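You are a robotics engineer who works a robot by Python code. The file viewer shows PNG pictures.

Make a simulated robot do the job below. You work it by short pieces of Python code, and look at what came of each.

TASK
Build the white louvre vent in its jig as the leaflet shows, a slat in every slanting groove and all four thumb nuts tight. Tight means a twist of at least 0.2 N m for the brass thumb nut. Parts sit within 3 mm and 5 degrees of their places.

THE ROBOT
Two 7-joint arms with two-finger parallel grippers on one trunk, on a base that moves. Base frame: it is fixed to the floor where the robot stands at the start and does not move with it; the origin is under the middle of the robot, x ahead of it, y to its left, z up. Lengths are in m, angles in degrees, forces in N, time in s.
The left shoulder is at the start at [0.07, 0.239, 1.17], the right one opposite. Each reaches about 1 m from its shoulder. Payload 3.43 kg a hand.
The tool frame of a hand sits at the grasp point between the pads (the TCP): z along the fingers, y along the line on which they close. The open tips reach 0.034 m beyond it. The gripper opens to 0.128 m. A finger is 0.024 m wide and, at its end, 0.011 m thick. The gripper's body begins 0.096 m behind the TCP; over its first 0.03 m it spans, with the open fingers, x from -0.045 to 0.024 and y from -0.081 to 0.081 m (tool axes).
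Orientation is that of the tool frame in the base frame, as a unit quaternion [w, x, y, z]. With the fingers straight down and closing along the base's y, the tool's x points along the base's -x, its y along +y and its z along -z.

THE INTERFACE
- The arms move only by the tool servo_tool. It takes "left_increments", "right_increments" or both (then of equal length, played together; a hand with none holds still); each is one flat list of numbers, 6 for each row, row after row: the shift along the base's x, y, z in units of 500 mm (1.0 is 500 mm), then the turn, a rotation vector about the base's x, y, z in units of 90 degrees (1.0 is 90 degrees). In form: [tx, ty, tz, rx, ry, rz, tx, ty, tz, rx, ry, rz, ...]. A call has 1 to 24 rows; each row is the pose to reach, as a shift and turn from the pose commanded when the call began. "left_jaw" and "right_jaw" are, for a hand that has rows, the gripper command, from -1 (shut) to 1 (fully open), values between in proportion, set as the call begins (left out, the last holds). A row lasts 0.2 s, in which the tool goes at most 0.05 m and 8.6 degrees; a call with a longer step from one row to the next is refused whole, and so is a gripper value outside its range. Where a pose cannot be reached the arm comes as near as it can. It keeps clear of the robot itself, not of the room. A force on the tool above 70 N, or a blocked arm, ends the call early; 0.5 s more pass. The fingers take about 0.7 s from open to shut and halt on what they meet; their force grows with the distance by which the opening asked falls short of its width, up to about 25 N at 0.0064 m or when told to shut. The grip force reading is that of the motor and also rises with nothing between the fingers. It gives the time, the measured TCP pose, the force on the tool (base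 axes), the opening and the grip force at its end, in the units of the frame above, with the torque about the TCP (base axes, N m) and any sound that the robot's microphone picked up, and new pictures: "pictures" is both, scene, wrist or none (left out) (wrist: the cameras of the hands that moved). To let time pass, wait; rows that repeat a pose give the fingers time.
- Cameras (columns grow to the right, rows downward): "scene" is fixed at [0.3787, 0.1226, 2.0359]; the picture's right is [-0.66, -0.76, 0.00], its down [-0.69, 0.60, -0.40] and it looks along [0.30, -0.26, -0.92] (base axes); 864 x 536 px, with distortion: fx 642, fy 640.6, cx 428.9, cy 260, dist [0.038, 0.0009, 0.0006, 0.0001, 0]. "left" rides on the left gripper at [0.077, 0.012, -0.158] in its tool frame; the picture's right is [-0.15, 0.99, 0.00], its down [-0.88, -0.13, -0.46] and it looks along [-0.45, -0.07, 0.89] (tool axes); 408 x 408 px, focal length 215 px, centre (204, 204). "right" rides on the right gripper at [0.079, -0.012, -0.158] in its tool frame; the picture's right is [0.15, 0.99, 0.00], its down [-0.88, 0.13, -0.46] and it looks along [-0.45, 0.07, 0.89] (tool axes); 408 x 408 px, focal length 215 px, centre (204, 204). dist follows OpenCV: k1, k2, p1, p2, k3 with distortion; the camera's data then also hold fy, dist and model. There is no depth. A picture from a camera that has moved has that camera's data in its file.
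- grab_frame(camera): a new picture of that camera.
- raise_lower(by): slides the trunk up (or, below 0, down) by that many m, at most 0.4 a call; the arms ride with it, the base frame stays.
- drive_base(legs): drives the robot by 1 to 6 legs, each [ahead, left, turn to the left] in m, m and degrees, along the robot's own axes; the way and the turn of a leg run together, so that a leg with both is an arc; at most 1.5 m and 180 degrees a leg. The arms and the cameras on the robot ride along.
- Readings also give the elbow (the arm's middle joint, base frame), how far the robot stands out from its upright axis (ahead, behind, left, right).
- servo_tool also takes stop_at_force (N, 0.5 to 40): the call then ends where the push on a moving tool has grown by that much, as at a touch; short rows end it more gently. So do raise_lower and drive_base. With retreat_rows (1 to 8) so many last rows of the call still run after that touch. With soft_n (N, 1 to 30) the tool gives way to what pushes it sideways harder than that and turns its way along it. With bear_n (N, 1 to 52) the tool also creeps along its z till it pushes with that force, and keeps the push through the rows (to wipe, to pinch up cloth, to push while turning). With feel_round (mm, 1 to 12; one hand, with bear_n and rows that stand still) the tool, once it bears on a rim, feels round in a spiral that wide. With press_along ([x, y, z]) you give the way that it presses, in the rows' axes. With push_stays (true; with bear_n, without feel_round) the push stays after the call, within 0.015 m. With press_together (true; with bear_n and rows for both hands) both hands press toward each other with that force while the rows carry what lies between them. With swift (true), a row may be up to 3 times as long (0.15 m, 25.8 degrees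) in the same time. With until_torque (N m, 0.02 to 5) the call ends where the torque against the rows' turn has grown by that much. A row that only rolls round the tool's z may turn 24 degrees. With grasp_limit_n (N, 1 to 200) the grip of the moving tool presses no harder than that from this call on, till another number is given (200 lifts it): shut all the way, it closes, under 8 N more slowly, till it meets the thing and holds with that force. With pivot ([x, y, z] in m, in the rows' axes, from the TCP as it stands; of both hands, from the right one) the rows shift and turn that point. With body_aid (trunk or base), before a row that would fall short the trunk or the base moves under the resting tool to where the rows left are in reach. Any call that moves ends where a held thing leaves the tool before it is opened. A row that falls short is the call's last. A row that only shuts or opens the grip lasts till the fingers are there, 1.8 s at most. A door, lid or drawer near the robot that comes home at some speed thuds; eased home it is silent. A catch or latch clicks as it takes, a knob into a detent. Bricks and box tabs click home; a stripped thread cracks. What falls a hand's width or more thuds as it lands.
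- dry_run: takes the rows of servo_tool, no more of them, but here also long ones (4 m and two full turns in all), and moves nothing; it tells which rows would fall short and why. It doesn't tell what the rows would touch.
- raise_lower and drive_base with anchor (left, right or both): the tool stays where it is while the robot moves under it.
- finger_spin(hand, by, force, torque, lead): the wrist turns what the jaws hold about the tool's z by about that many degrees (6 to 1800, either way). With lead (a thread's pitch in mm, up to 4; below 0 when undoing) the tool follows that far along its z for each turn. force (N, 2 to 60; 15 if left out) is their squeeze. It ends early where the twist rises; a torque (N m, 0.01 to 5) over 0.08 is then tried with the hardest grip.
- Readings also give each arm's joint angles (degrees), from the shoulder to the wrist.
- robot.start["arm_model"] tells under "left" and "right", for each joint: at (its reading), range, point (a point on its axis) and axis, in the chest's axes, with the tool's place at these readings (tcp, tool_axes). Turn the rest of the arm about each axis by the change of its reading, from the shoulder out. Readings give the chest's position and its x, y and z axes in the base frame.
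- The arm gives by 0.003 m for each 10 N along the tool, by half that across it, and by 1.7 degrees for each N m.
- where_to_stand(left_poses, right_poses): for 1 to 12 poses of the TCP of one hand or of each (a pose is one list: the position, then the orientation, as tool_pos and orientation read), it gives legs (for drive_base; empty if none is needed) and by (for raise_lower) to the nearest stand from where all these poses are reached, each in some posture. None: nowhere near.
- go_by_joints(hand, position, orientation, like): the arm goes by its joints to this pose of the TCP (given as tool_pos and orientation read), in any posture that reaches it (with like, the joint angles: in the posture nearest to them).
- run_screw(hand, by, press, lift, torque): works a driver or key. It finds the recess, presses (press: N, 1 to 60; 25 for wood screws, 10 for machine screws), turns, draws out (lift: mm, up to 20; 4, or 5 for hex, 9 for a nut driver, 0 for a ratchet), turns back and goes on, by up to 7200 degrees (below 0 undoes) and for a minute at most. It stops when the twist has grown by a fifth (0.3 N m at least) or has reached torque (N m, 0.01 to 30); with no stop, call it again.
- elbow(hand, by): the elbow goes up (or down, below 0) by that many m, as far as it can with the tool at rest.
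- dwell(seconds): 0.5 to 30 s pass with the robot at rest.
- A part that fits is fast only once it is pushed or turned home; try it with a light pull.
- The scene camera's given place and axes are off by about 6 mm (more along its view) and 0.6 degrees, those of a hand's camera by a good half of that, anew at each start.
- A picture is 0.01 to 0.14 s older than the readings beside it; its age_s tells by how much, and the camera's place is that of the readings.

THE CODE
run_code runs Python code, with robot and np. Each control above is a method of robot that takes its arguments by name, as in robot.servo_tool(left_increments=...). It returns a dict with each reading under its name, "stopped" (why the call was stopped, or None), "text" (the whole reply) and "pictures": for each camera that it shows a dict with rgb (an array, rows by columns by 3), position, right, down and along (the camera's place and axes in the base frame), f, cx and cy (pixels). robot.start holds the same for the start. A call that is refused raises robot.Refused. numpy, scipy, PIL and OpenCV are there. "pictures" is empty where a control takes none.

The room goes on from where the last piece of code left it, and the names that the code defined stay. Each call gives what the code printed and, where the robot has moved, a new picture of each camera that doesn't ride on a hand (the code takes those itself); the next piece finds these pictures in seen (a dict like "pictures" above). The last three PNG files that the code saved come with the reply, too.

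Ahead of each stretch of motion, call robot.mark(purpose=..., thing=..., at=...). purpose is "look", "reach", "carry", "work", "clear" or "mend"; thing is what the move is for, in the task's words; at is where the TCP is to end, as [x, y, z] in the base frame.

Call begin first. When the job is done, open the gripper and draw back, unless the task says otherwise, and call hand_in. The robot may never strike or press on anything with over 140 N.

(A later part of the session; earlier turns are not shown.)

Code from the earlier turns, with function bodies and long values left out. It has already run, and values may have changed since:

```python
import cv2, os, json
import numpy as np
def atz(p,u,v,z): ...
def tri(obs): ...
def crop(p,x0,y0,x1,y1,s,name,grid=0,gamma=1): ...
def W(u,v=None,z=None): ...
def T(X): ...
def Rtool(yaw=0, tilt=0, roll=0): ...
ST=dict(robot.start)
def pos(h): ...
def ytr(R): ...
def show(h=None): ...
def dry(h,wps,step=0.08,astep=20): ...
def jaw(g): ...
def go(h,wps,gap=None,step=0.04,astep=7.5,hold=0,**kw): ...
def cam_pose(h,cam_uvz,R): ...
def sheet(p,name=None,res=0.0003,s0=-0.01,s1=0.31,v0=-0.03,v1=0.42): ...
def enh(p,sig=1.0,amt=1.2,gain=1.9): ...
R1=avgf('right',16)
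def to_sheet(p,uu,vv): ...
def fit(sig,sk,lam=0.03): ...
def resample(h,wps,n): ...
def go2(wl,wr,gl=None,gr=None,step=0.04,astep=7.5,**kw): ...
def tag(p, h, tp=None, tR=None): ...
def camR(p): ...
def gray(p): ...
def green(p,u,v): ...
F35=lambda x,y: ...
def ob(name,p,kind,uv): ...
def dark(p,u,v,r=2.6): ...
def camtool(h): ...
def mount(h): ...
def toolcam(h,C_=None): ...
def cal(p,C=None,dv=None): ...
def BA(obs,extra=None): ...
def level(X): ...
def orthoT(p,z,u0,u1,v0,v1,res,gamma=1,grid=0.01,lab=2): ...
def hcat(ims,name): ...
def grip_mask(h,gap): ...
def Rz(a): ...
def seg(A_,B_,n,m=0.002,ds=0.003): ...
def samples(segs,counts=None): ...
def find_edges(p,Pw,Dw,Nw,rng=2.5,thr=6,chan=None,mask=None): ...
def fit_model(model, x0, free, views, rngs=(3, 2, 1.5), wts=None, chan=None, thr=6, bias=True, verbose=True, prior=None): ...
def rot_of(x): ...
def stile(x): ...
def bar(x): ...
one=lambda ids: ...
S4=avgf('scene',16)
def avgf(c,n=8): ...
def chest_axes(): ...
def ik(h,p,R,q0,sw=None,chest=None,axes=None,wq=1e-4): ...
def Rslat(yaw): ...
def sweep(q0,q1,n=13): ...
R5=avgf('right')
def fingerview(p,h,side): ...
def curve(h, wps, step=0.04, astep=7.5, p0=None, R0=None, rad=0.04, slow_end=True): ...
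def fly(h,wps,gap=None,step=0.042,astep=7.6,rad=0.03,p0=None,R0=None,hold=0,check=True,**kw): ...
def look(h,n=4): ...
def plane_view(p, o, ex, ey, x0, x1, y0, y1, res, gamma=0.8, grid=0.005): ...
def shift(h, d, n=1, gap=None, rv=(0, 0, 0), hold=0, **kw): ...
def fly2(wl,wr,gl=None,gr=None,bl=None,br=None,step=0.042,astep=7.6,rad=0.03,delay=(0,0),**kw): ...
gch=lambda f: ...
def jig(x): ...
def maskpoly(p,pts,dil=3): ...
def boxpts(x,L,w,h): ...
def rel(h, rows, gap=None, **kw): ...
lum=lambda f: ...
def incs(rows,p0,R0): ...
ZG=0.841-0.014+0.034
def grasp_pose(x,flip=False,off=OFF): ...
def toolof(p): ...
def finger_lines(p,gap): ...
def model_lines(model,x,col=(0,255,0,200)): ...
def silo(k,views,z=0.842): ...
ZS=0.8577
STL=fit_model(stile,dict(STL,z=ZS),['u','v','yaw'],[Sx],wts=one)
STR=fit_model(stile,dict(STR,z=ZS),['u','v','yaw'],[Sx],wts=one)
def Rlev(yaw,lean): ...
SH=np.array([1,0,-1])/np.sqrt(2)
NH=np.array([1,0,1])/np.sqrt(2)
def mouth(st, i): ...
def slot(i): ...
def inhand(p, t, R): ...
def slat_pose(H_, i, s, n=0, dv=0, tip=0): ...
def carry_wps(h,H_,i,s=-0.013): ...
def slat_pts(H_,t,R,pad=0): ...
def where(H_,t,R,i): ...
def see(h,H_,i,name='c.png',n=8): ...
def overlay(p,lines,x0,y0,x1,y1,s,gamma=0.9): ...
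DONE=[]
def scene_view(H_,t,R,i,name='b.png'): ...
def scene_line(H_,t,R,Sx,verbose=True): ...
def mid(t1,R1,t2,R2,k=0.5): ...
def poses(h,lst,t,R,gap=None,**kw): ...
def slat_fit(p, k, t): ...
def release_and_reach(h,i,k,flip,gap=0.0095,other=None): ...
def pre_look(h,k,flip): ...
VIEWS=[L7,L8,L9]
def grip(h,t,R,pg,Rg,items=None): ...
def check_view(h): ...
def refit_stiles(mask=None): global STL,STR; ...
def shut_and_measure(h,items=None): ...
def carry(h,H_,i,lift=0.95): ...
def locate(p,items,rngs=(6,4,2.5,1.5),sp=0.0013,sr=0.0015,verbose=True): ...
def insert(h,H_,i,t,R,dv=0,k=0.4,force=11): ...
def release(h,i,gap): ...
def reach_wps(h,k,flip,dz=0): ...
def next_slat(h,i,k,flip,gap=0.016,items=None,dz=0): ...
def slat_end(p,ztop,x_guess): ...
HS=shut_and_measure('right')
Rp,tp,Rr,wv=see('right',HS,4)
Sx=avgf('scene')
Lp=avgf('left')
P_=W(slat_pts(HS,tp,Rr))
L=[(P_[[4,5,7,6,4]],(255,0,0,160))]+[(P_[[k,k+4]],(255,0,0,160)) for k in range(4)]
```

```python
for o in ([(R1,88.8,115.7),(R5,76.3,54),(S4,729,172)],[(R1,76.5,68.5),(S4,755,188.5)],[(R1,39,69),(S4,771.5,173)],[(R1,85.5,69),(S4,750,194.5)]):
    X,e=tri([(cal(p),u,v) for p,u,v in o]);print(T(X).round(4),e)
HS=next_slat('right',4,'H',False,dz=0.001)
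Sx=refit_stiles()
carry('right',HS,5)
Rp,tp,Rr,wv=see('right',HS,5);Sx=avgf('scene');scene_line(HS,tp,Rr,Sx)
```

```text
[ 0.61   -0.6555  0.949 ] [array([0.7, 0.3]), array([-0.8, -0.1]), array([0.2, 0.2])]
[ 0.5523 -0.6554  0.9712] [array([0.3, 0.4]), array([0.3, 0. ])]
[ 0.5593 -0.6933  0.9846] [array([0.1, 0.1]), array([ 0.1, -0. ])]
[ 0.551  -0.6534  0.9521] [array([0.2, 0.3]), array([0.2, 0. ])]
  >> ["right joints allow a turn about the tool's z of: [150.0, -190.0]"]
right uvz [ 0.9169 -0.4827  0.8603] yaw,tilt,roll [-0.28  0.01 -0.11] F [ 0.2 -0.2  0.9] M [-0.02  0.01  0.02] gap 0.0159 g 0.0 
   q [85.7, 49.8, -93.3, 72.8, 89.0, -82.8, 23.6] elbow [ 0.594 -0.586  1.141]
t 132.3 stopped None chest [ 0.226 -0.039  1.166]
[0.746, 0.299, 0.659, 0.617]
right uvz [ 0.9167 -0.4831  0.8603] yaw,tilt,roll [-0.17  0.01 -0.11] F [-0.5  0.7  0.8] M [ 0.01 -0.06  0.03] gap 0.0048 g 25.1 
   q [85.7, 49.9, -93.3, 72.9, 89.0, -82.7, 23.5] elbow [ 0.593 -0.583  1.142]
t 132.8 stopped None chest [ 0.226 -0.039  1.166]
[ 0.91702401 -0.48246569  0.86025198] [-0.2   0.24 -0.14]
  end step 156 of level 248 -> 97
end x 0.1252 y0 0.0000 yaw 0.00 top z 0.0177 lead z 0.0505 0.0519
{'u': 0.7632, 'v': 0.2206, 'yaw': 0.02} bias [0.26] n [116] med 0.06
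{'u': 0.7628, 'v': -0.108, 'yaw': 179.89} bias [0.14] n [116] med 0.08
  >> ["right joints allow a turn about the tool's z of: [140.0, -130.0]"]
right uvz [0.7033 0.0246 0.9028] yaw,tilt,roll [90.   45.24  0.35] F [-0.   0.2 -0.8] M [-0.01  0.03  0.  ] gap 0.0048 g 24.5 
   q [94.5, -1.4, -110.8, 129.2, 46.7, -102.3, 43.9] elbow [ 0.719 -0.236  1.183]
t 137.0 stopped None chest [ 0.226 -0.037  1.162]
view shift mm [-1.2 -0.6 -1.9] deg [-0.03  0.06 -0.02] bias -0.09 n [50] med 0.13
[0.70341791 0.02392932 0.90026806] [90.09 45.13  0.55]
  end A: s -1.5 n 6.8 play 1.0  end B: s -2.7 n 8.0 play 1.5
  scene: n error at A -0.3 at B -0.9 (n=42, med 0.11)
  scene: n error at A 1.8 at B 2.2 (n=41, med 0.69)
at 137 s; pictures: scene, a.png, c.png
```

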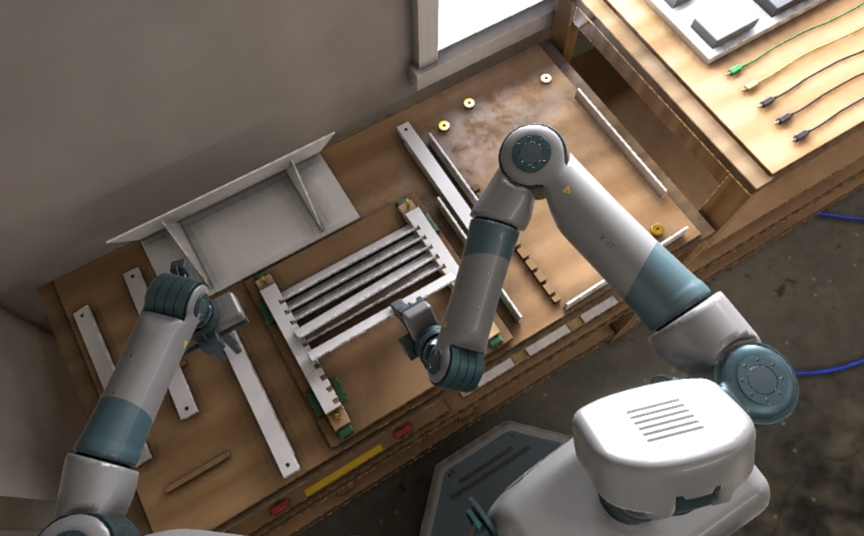

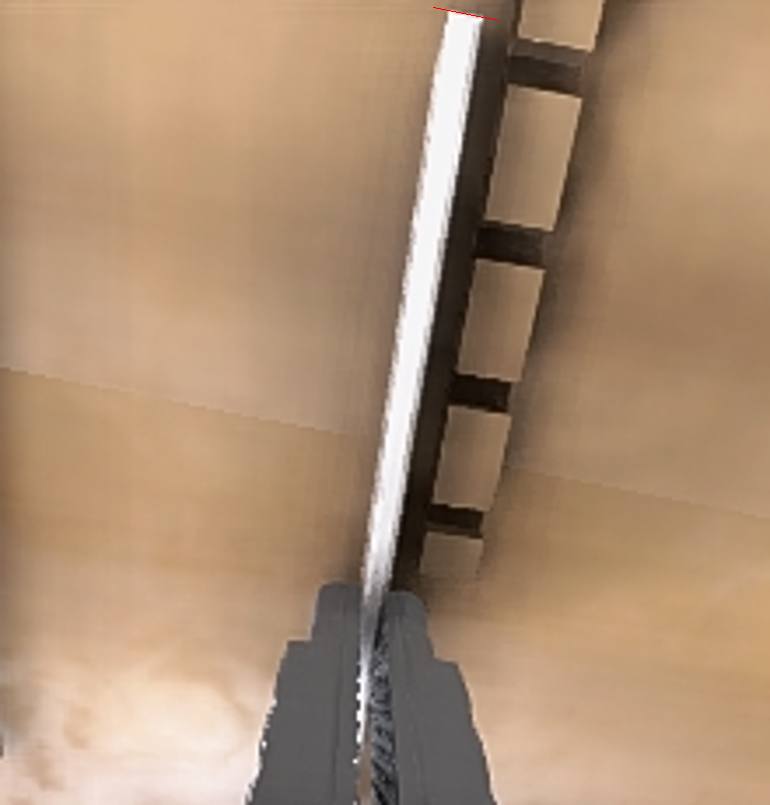

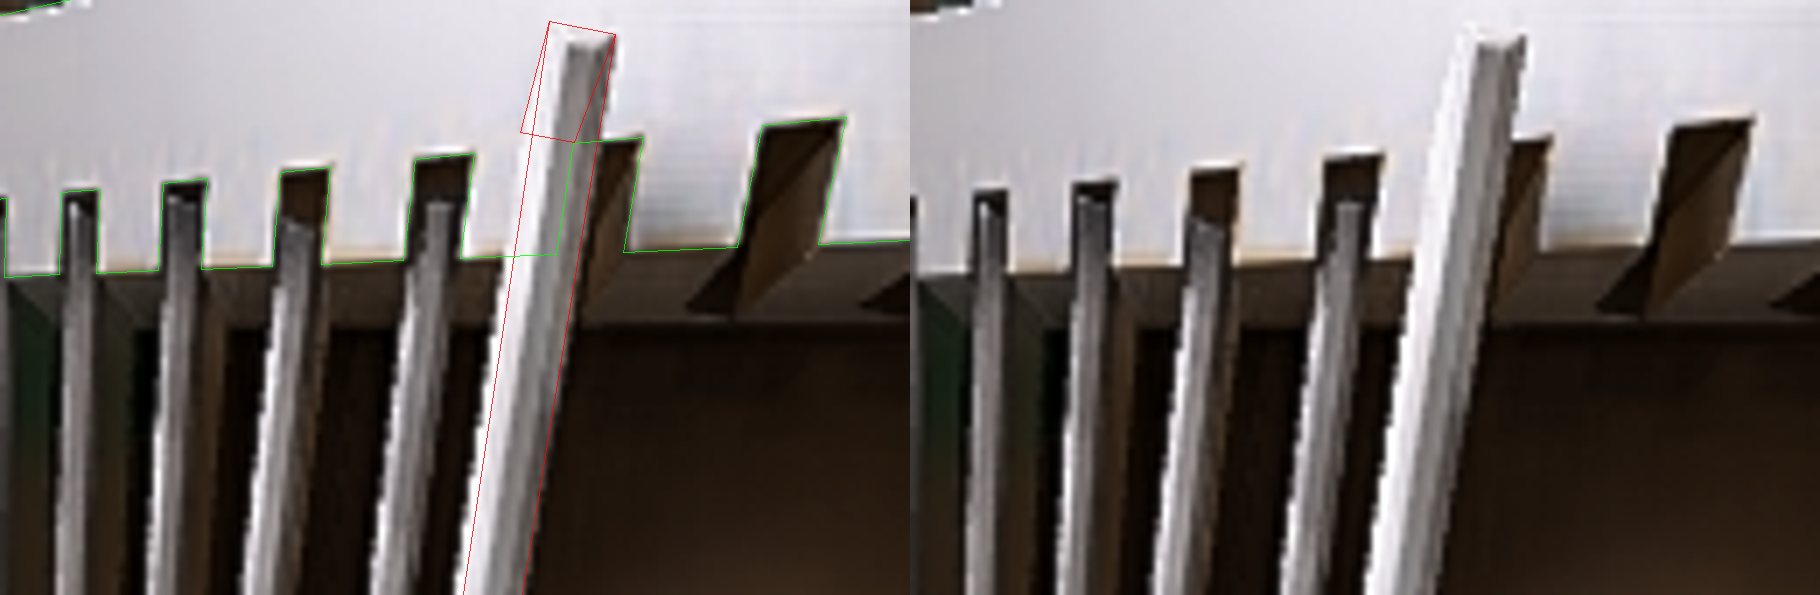

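```python
s=insert('right',HS,5,tp,Rr,k=0.7)
c=toolcam('right');print([atz(c,u,v,-0.096).round(4) for u,v in((39.5,227),(369,265.5))])
if s>0.035 and not ST['stopped']:
    os.replace('c.png','b.png')
    OFF=0.039
    def grasp_pose(x,flip=False,off=None):
        yaw=x['yaw']+(180 if flip else 0);R=Rtool(yaw)
        return np.array([x['u'],x['v'],ZG])+OFF*T(R[:,0]),R
    def shut_and_measure(h,items=None):
        shift(h,(0,0,0),gap=0);show(h)
        p,t,R=look(h,6)
        if items: t,R=locate(p,items);VIEWS.append(p)
        else: t=t.copy();t[2]=(t[2]+pos(h)[2])/2
        print(T(t),ytr(R));H_=inhand(p,t,R);H_['pic']=p
        overlay(p,[(t+np.array([[H_['xa'],-.006,H_['ztop']],[H_['xa'],.006,H_['ztop']]])@R.T,(255,0,0,255))],100,0,320,230,3.5).save('a.png')
        if not 0.003<ST[h+'_finger_gap']<0.007 or abs(H_['xa']-0.118)>0.007: raise RuntimeError('odd grip')
        return H_
    HS=next_slat('right',5,'F',False,dz=0.0015)
    Sx=refit_stiles()
    carry('right',HS,6)
    Rp,tp,Rr,wv=see('right',HS,6);Sx=avgf('scene');scene_line(HS,tp,Rr,Sx)
```

```text
end A: s -1.5 n 6.8 play 1.0  end B: s -2.7 n 8.0 play 1.5
right uvz [0.7272 0.0265 0.8683] yaw,tilt,roll [89.98 45.15  0.07] F [-4.6 -1.4  8.5] M [-0.05  0.   -0.09] gap 0.0048 g 25.3 
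   q [92.7, -0.9, -115.0, 124.4, 42.7, -97.7, 42.0] elbow [ 0.722 -0.242  1.167]
t 140.3 stopped None chest [ 0.224 -0.037  1.161]
depth mm 39.2
[array([ 0.0233, -0.0625, -0.096 ]), array([ 0.0234,  0.063 , -0.096 ])]
  >> ["right joints allow a turn about the tool's z of: [110.0, -230.0]"]
right uvz [ 0.8614 -0.2438  0.8633] yaw,tilt,roll [-0.06  0.03 -0.34] F [ 0.8 -0.4  0.4] M [-0.01  0.03  0.02] gap 0.0162 g 0.1 
   q [88.8, 37.0, -97.1, 94.9, 87.8, -82.4, 58.4] elbow [ 0.655 -0.511  1.148]
t 145.0 stopped None chest [ 0.227 -0.039  1.158]
[0.694, 0.299, 0.66, 0.547]
right uvz [ 0.8618 -0.2442  0.8629] yaw,tilt,roll [-0.06  0.03 -0.34] F [ 0.1 -0.8 -0.2] M [0.01 0.03 0.  ] gap 0.0049 g 25.0 
   q [88.8, 37.0, -97.1, 94.8, 87.8, -82.4, 58.3] elbow [ 0.653 -0.509  1.147]
t 145.6 stopped None chest [ 0.227 -0.039  1.158]
[ 0.86300002 -0.24453065  0.86317015] [-0.16  0.25 -0.52]
  end step 110 of level 248 -> 67
end x 0.1195 y0 0.0000 yaw 0.00 top z 0.0206 lead z 0.0535 0.0548
{'u': 0.7635, 'v': 0.2204, 'yaw': -0.06} bias [0.26] n [112] med 0.05
{'u': 0.7631, 'v': -0.108, 'yaw': 179.94} bias [0.15] n [111] med 0.06
  >> ["right joints allow a turn about the tool's z of: [130.0, -110.0]"]
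right uvz [0.6787 0.0194 0.9019] yaw,tilt,roll [90.32 44.74  0.88] F [ 0.1 -0.4 -0.8] M [-0.02 -0.   -0.01] gap 0.0049 g 24.7 
   q [98.3, -4.5, -114.1, 132.7, 49.7, -101.0, 51.5] elbow [ 0.716 -0.214  1.215]
t 149.9 stopped None chest [ 0.225 -0.038  1.164]
view shift mm [-1.  -1.3  0.1] deg [-0.04  0.19 -0.01] bias -0.14 n [72] med 0.13
[0.67758616 0.01749758 0.90169705] [90.25 44.58  0.76]
  end A: s -0.2 n 6.5 play 0.5  end B: s -2.1 n 7.8 play 1.9
  scene: n error at A 0.0 at B -0.5 (n=42, med 0.09)
  scene: n error at A 2.3 at B 2.0 (n=39, med 0.57)
at 150 s; pictures: scene, b.png, a.png, c.png
```

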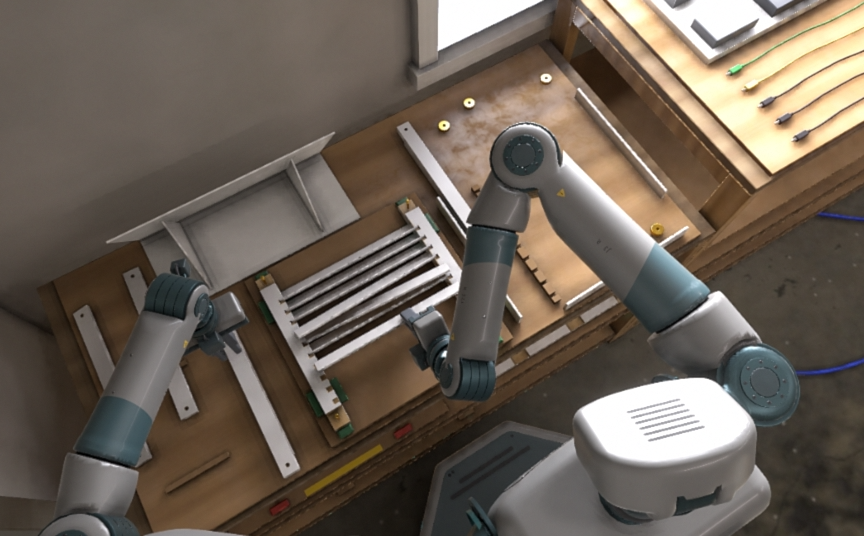

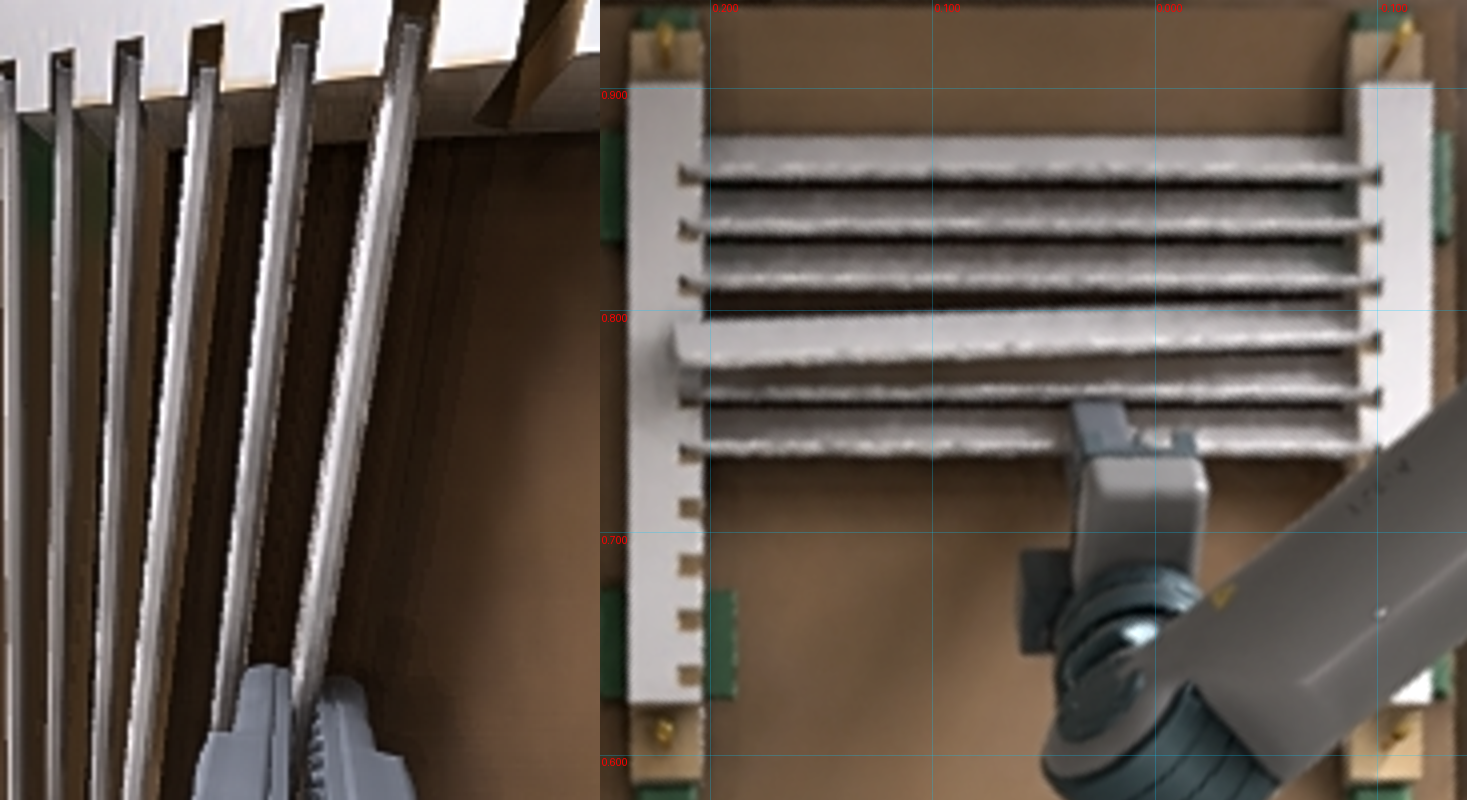

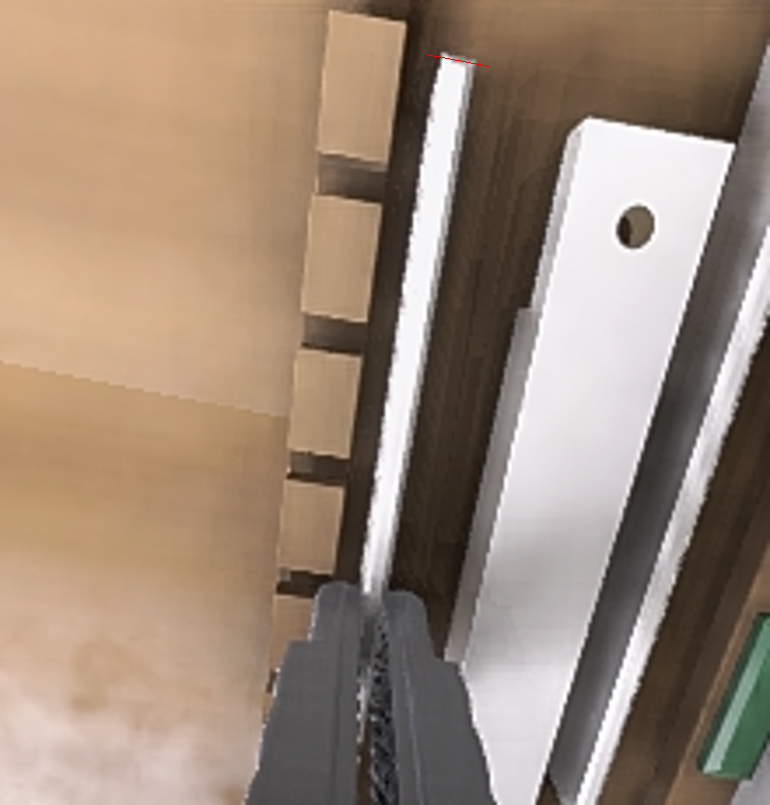

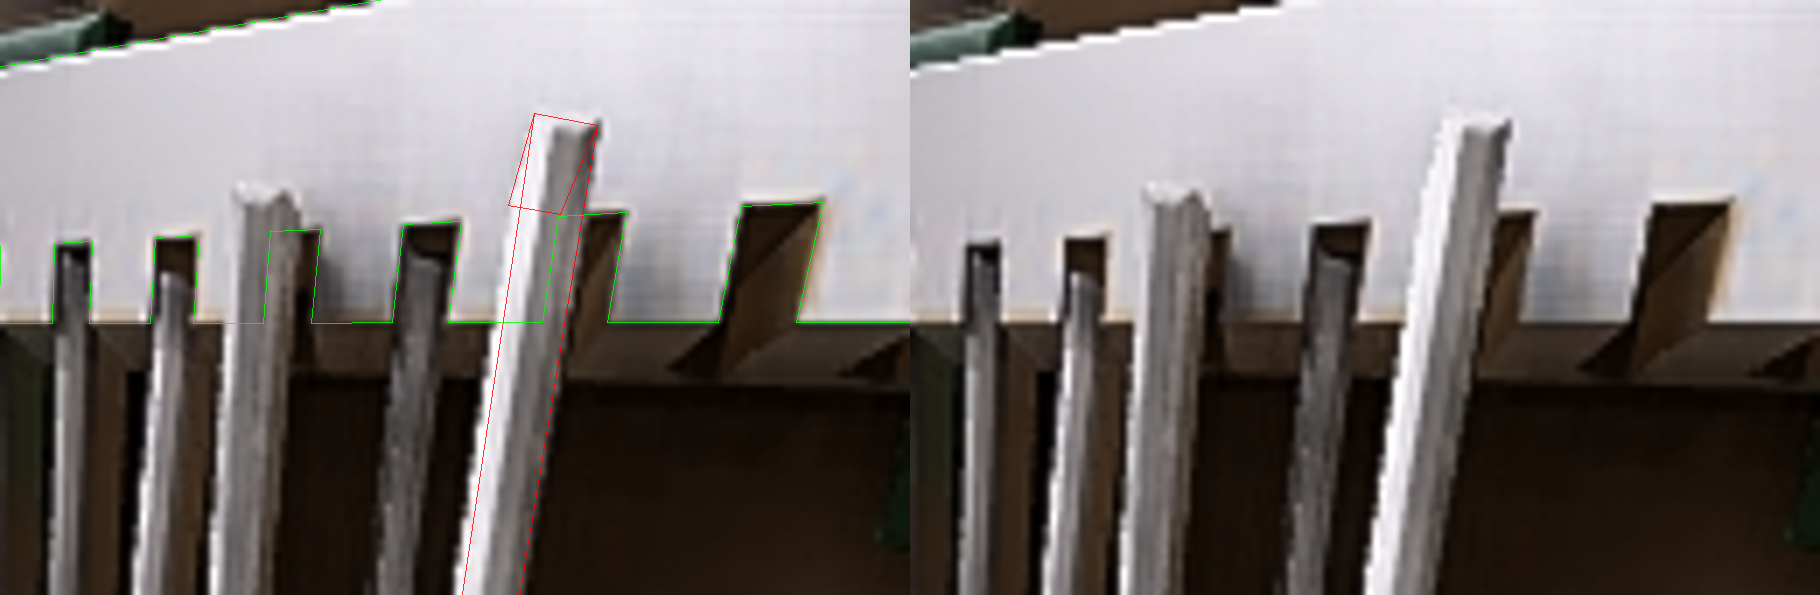

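```python
Lp=avgf('left',8);Rq=avgf('right',8)
crop(Lp,280,70,408,250,6,'a.png',10,0.9);crop(Rq,110,0,290,240,4.5,'b.png',10,1.0)
Sx=avgf('scene',12);orthoT(Sx,ZS,0.66,0.90,-0.14,0.25,0.00025,0.9,0.025,1).save('c.png')
```

```text
at 150 s; pictures: a.png, b.png, c.png
```

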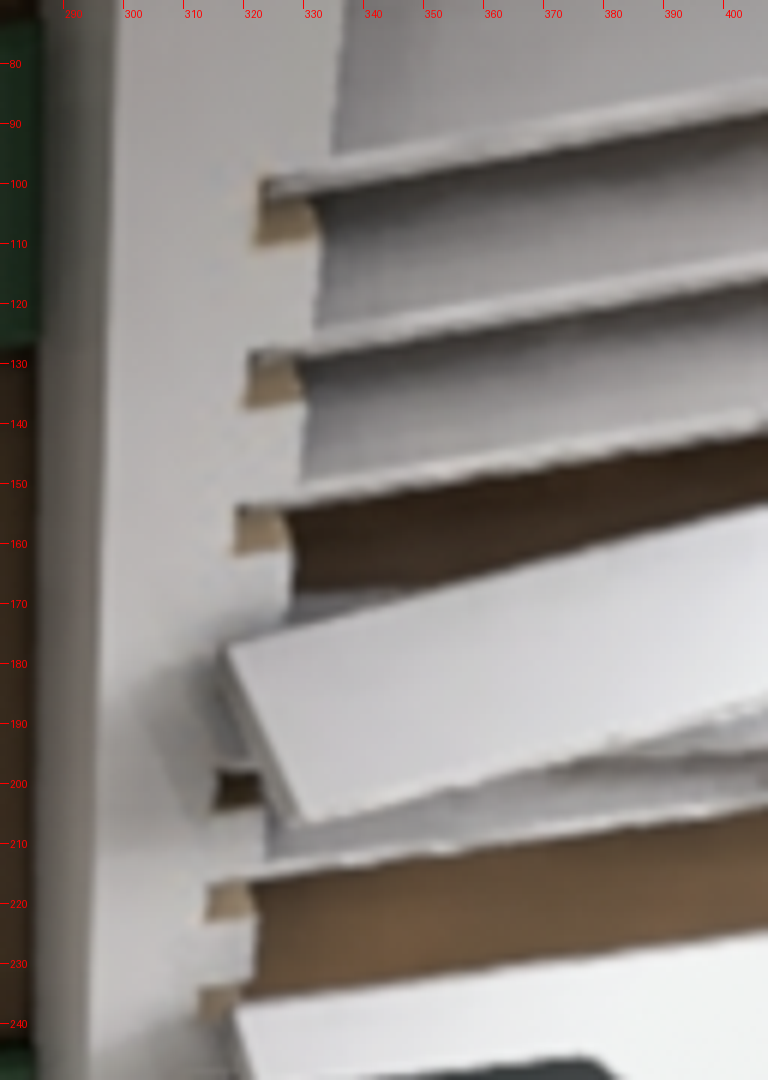

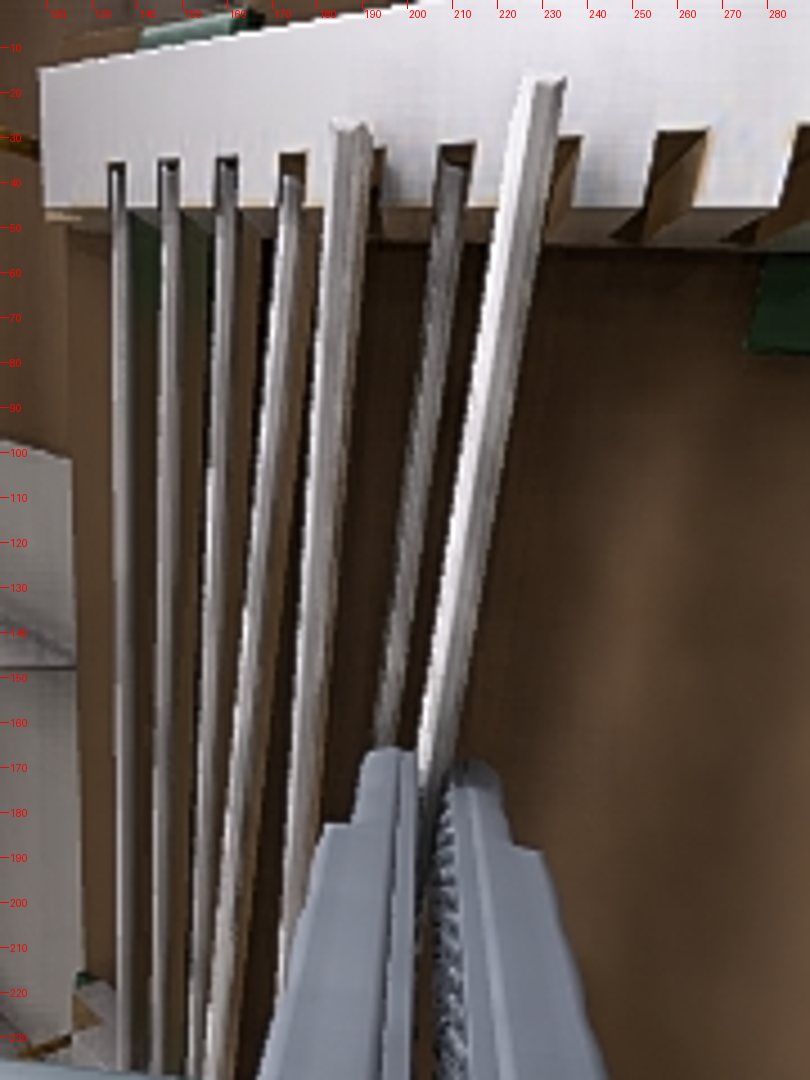

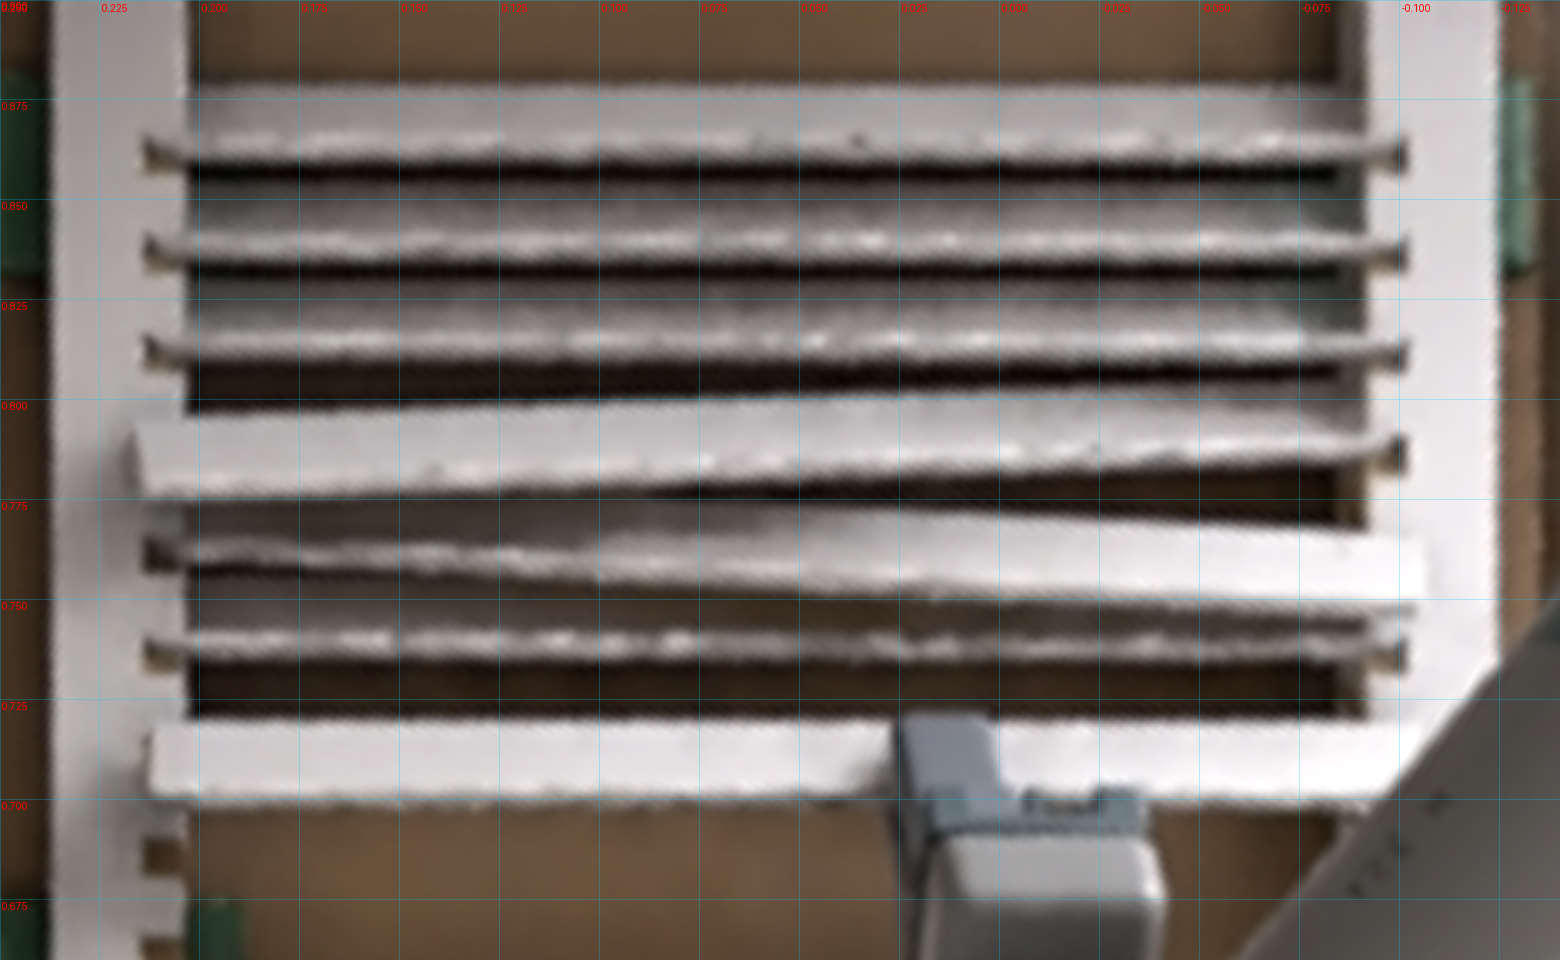

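```python
show('left'); show('right')
```

```text
left uvz [0.8097 0.3328 0.9204] yaw,tilt,roll [178.79  -0.02   0.23] F [-0.3 -0.6  0.2] M [-0.01  0.02  0.01] gap 0.016 g 0.0 
   q [91.6, 57.6, -92.8, 103.1, -89.9, 88.6, 44.2] elbow [0.546 0.545 1.168]
t 149.9 stopped None chest [ 0.225 -0.038  1.164]
right uvz [0.6787 0.0194 0.9019] yaw,tilt,roll [90.32 44.74  0.88] F [ 0.1 -0.4 -0.8] M [-0.02 -0.   -0.01] gap 0.0049 g 24.7 
   q [98.3, -4.5, -114.1, 132.7, 49.7, -101.0, 51.5] elbow [ 0.716 -0.214  1.215]
t 149.9 stopped None chest [ 0.225 -0.038  1.164]
at 150 s; pictures: none, as the robot has not moved
```

```python
Sx=avgf('scene',8); pl=avgf('left',8); pr=avgf('right',8)
from PIL import Image
Image.fromarray(Sx['rgb'].astype(np.uint8)).resize((1728,1072),Image.LANCZOS).save('a.png')
hcat([overlay(pl,[],0,0,408,408,2.2,1.1),overlay(pr,[],0,0,408,408,2.2,1.1)],'b.png')
orthoT(Sx,ZS,0.58,0.94,-0.14,0.25,0.0004,0.9,0.1,1).save('c.png')
```

```text
at 150 s; pictures: a.png, b.png, c.png
```

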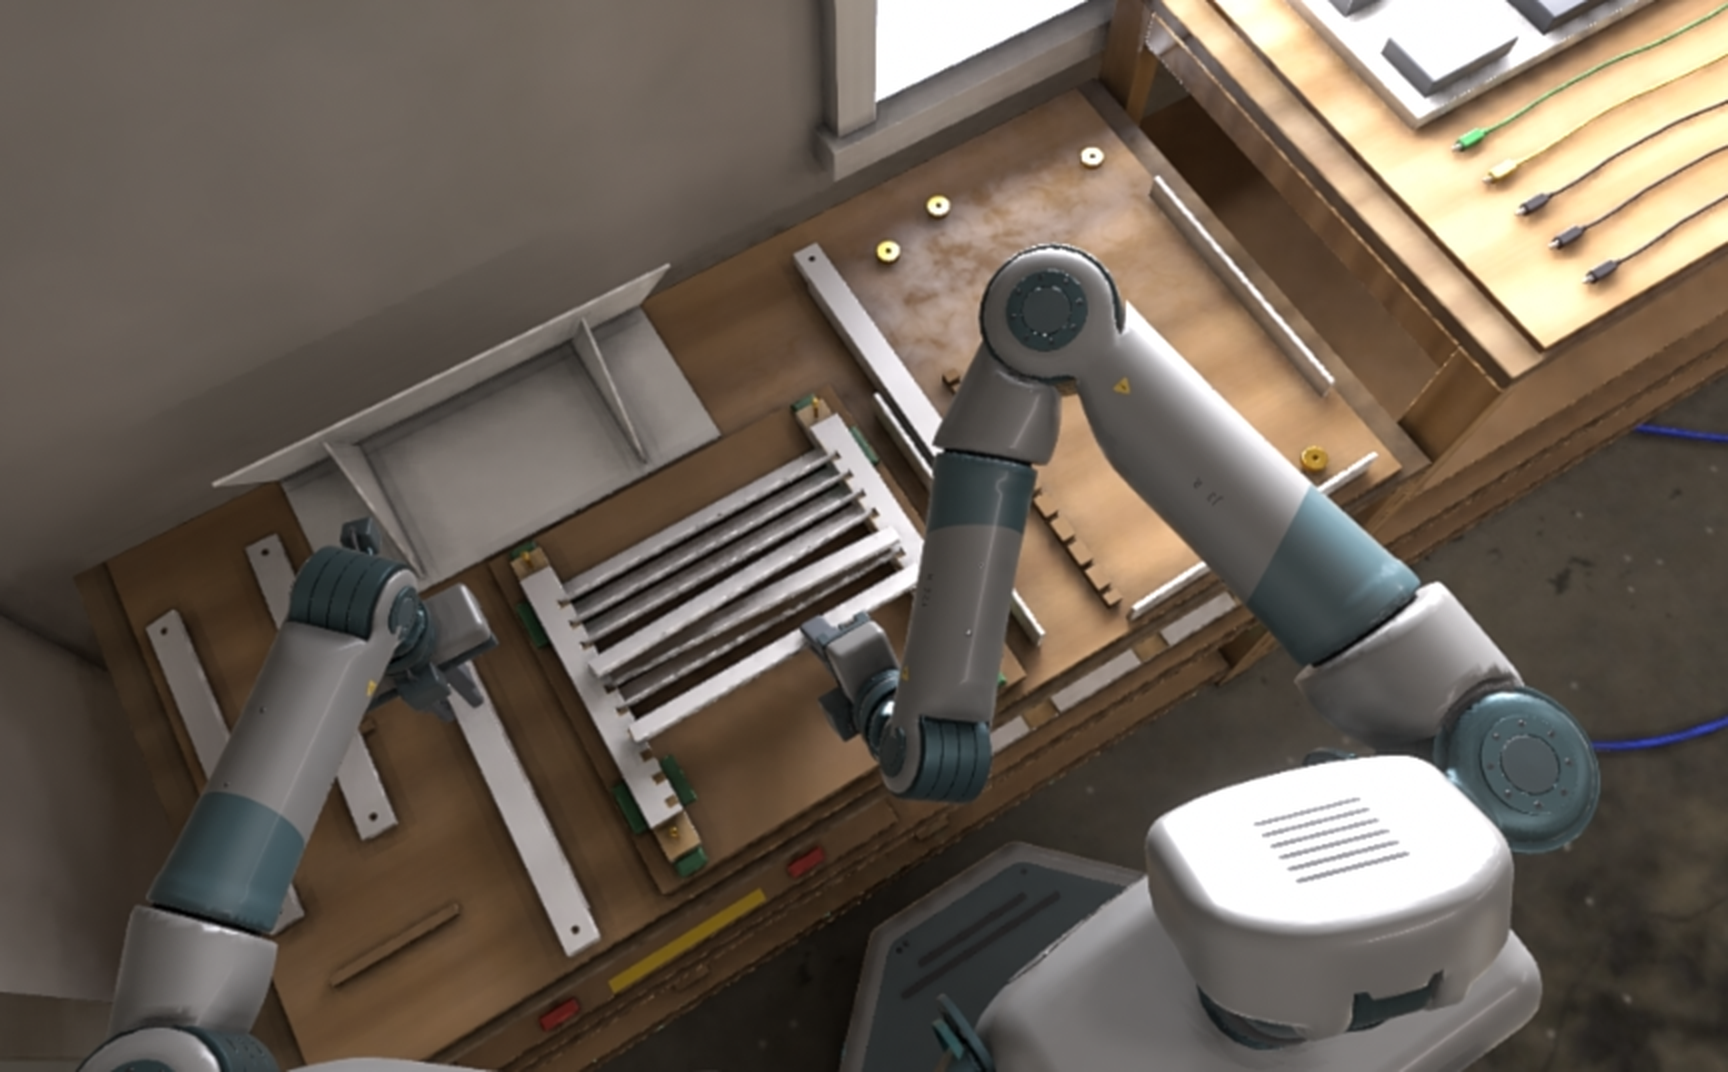

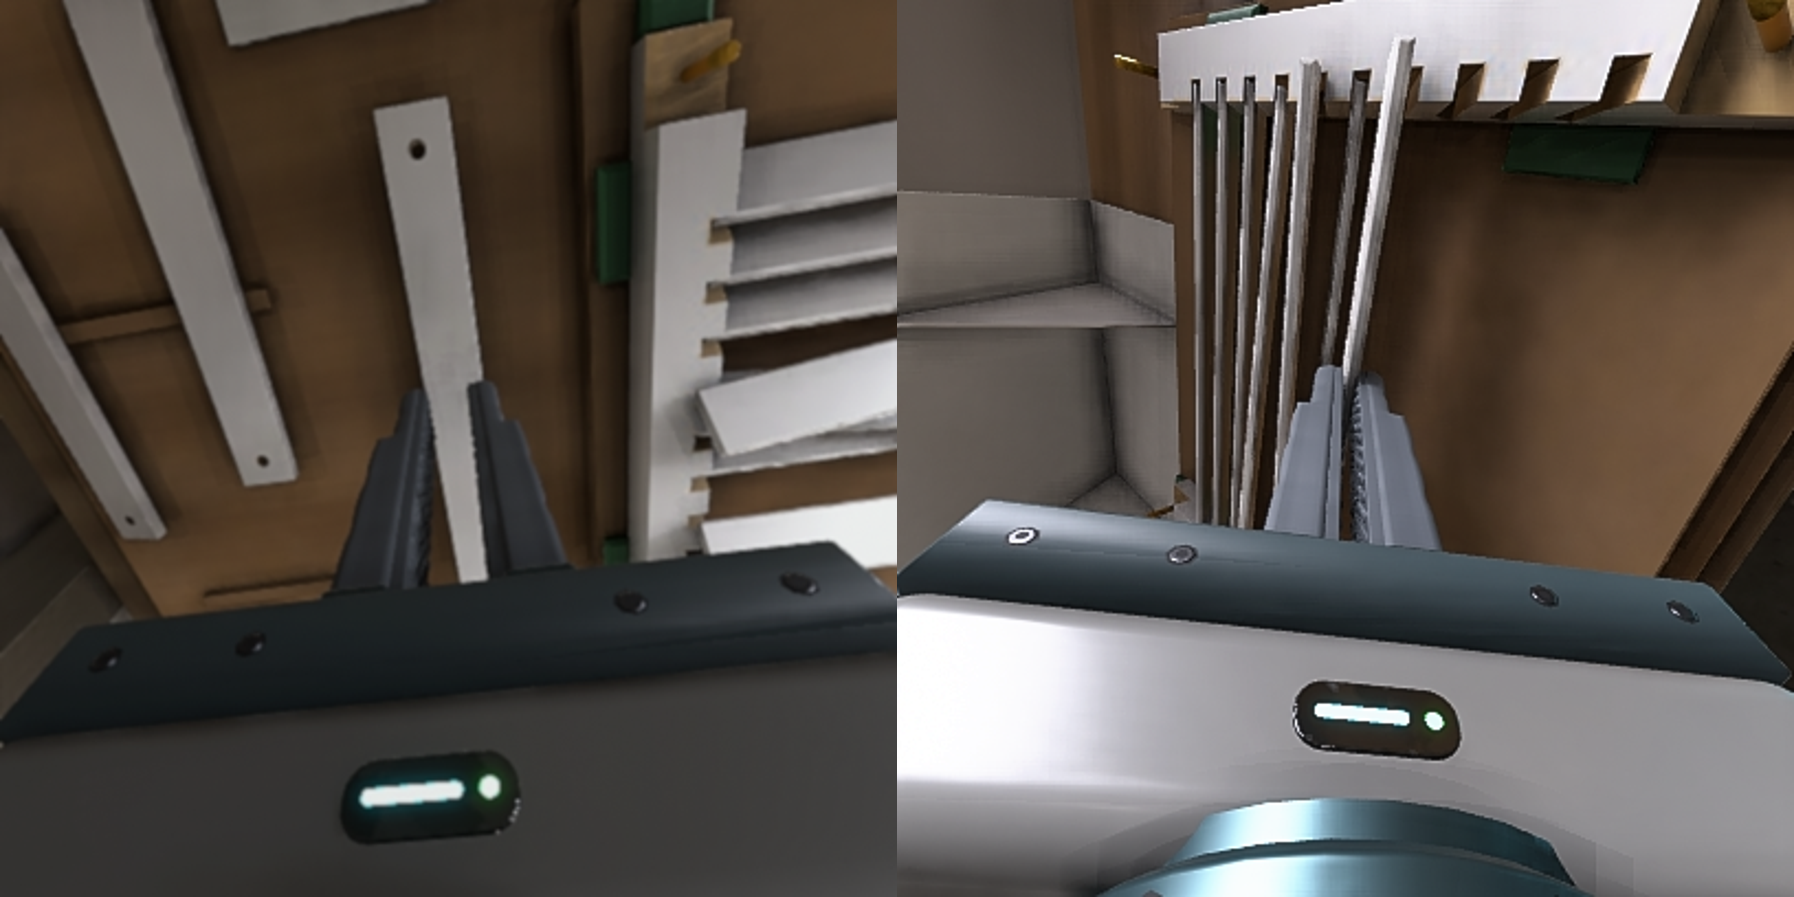

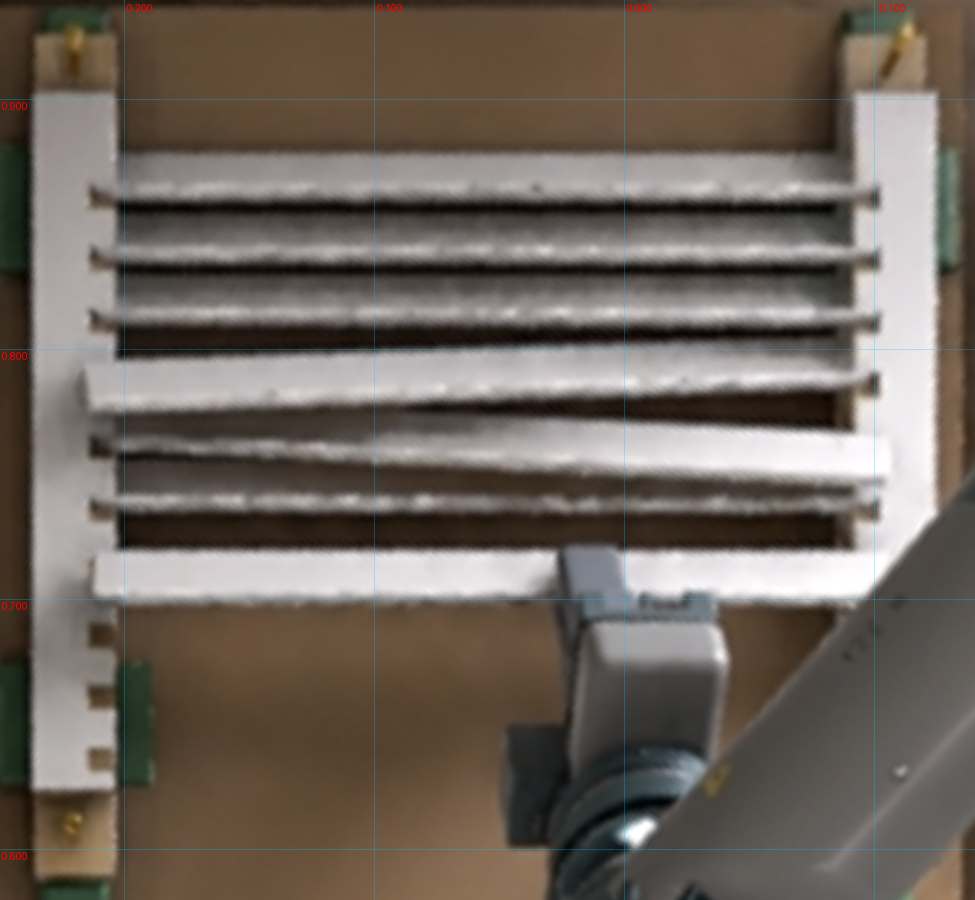

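```python
s=insert('right',HS,6,tp,Rr,k=0.7)
```

```text
end A: s -0.2 n 6.5 play 0.5  end B: s -2.1 n 7.8 play 1.9
right uvz [0.6864 0.0198 0.8867] yaw,tilt,roll [90.1  45.68 -0.01] F [1.5 0.6 2.5] M [-0.12 -0.1   0.01] gap 0.0049 g 24.2 
   q [96.9, -5.0, -116.2, 130.9, 47.4, -100.9, 51.0] elbow [ 0.713 -0.211  1.201]
t 152.5 stopped stopped in row 11 (right hand): the force on the tool changed by as much as was asked; the commanded pose now lies on the row's line, as far along as the tool got chest [ 0.225 -0.037  1.164]
depth mm 15.0
at 152 s; pictures: scene, c.png
```

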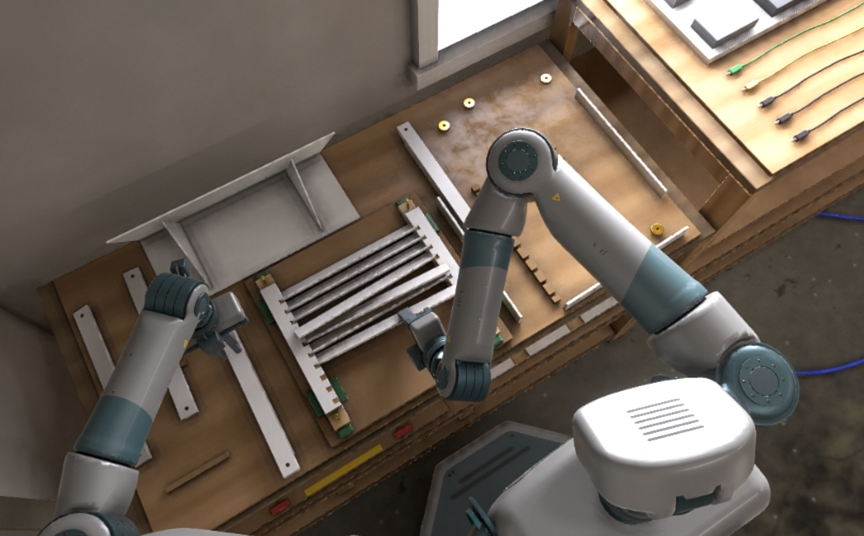

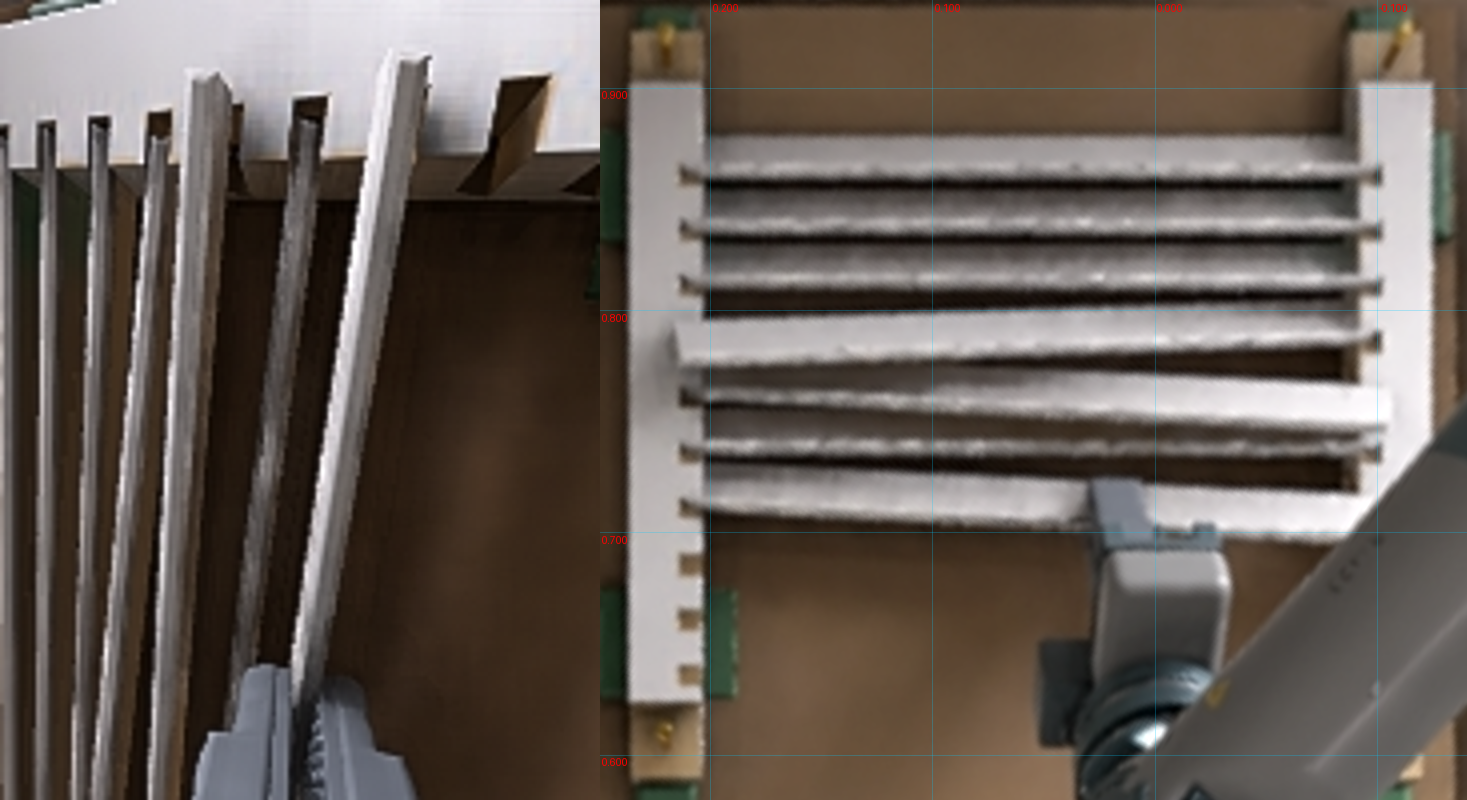

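```python
pr=avgf('right',12); pl=avgf('left',12); Sx=avgf('scene',10)
p,t,R=pr,*toolof(pr)
p['mask']=p['mask']|maskpoly(p,slat_pts(HS,t,R),5)
for j in DONE:
    a,b,yw=slot(j);p['mask']|=maskpoly(p,np.array([e+s*SH+k*NH for e in(a,b) for s in((-0.035 if j==4 else 0.003),0.04) for k in(-0.003,0.003)]),1)
t2,R2=locate(p,[(stile,STR)]);print(T(t2),ytr(R2))
a=overlay(pr,model_lines(stile,STR),160,0,270,70,9,1.3);b=overlay(pr,[],160,0,270,70,9,1.3);hcat([a,b],'a.png')
crop(pl,300,150,408,260,8,'b.png',10,1.1)
print(HS['A'],HS['B'])
```

```text
view shift mm [-2.1 -0.2  0.6] deg [-0.01  0.1   0.05] bias -0.15 n [54] med 0.14
[0.68513608 0.0192504  0.88605331] [90.23 45.44  0.03]
[0.11945796 0.         0.0534572 ] [-0.19454204  0.          0.05481254]
at 152 s; pictures: a.png, b.png
```

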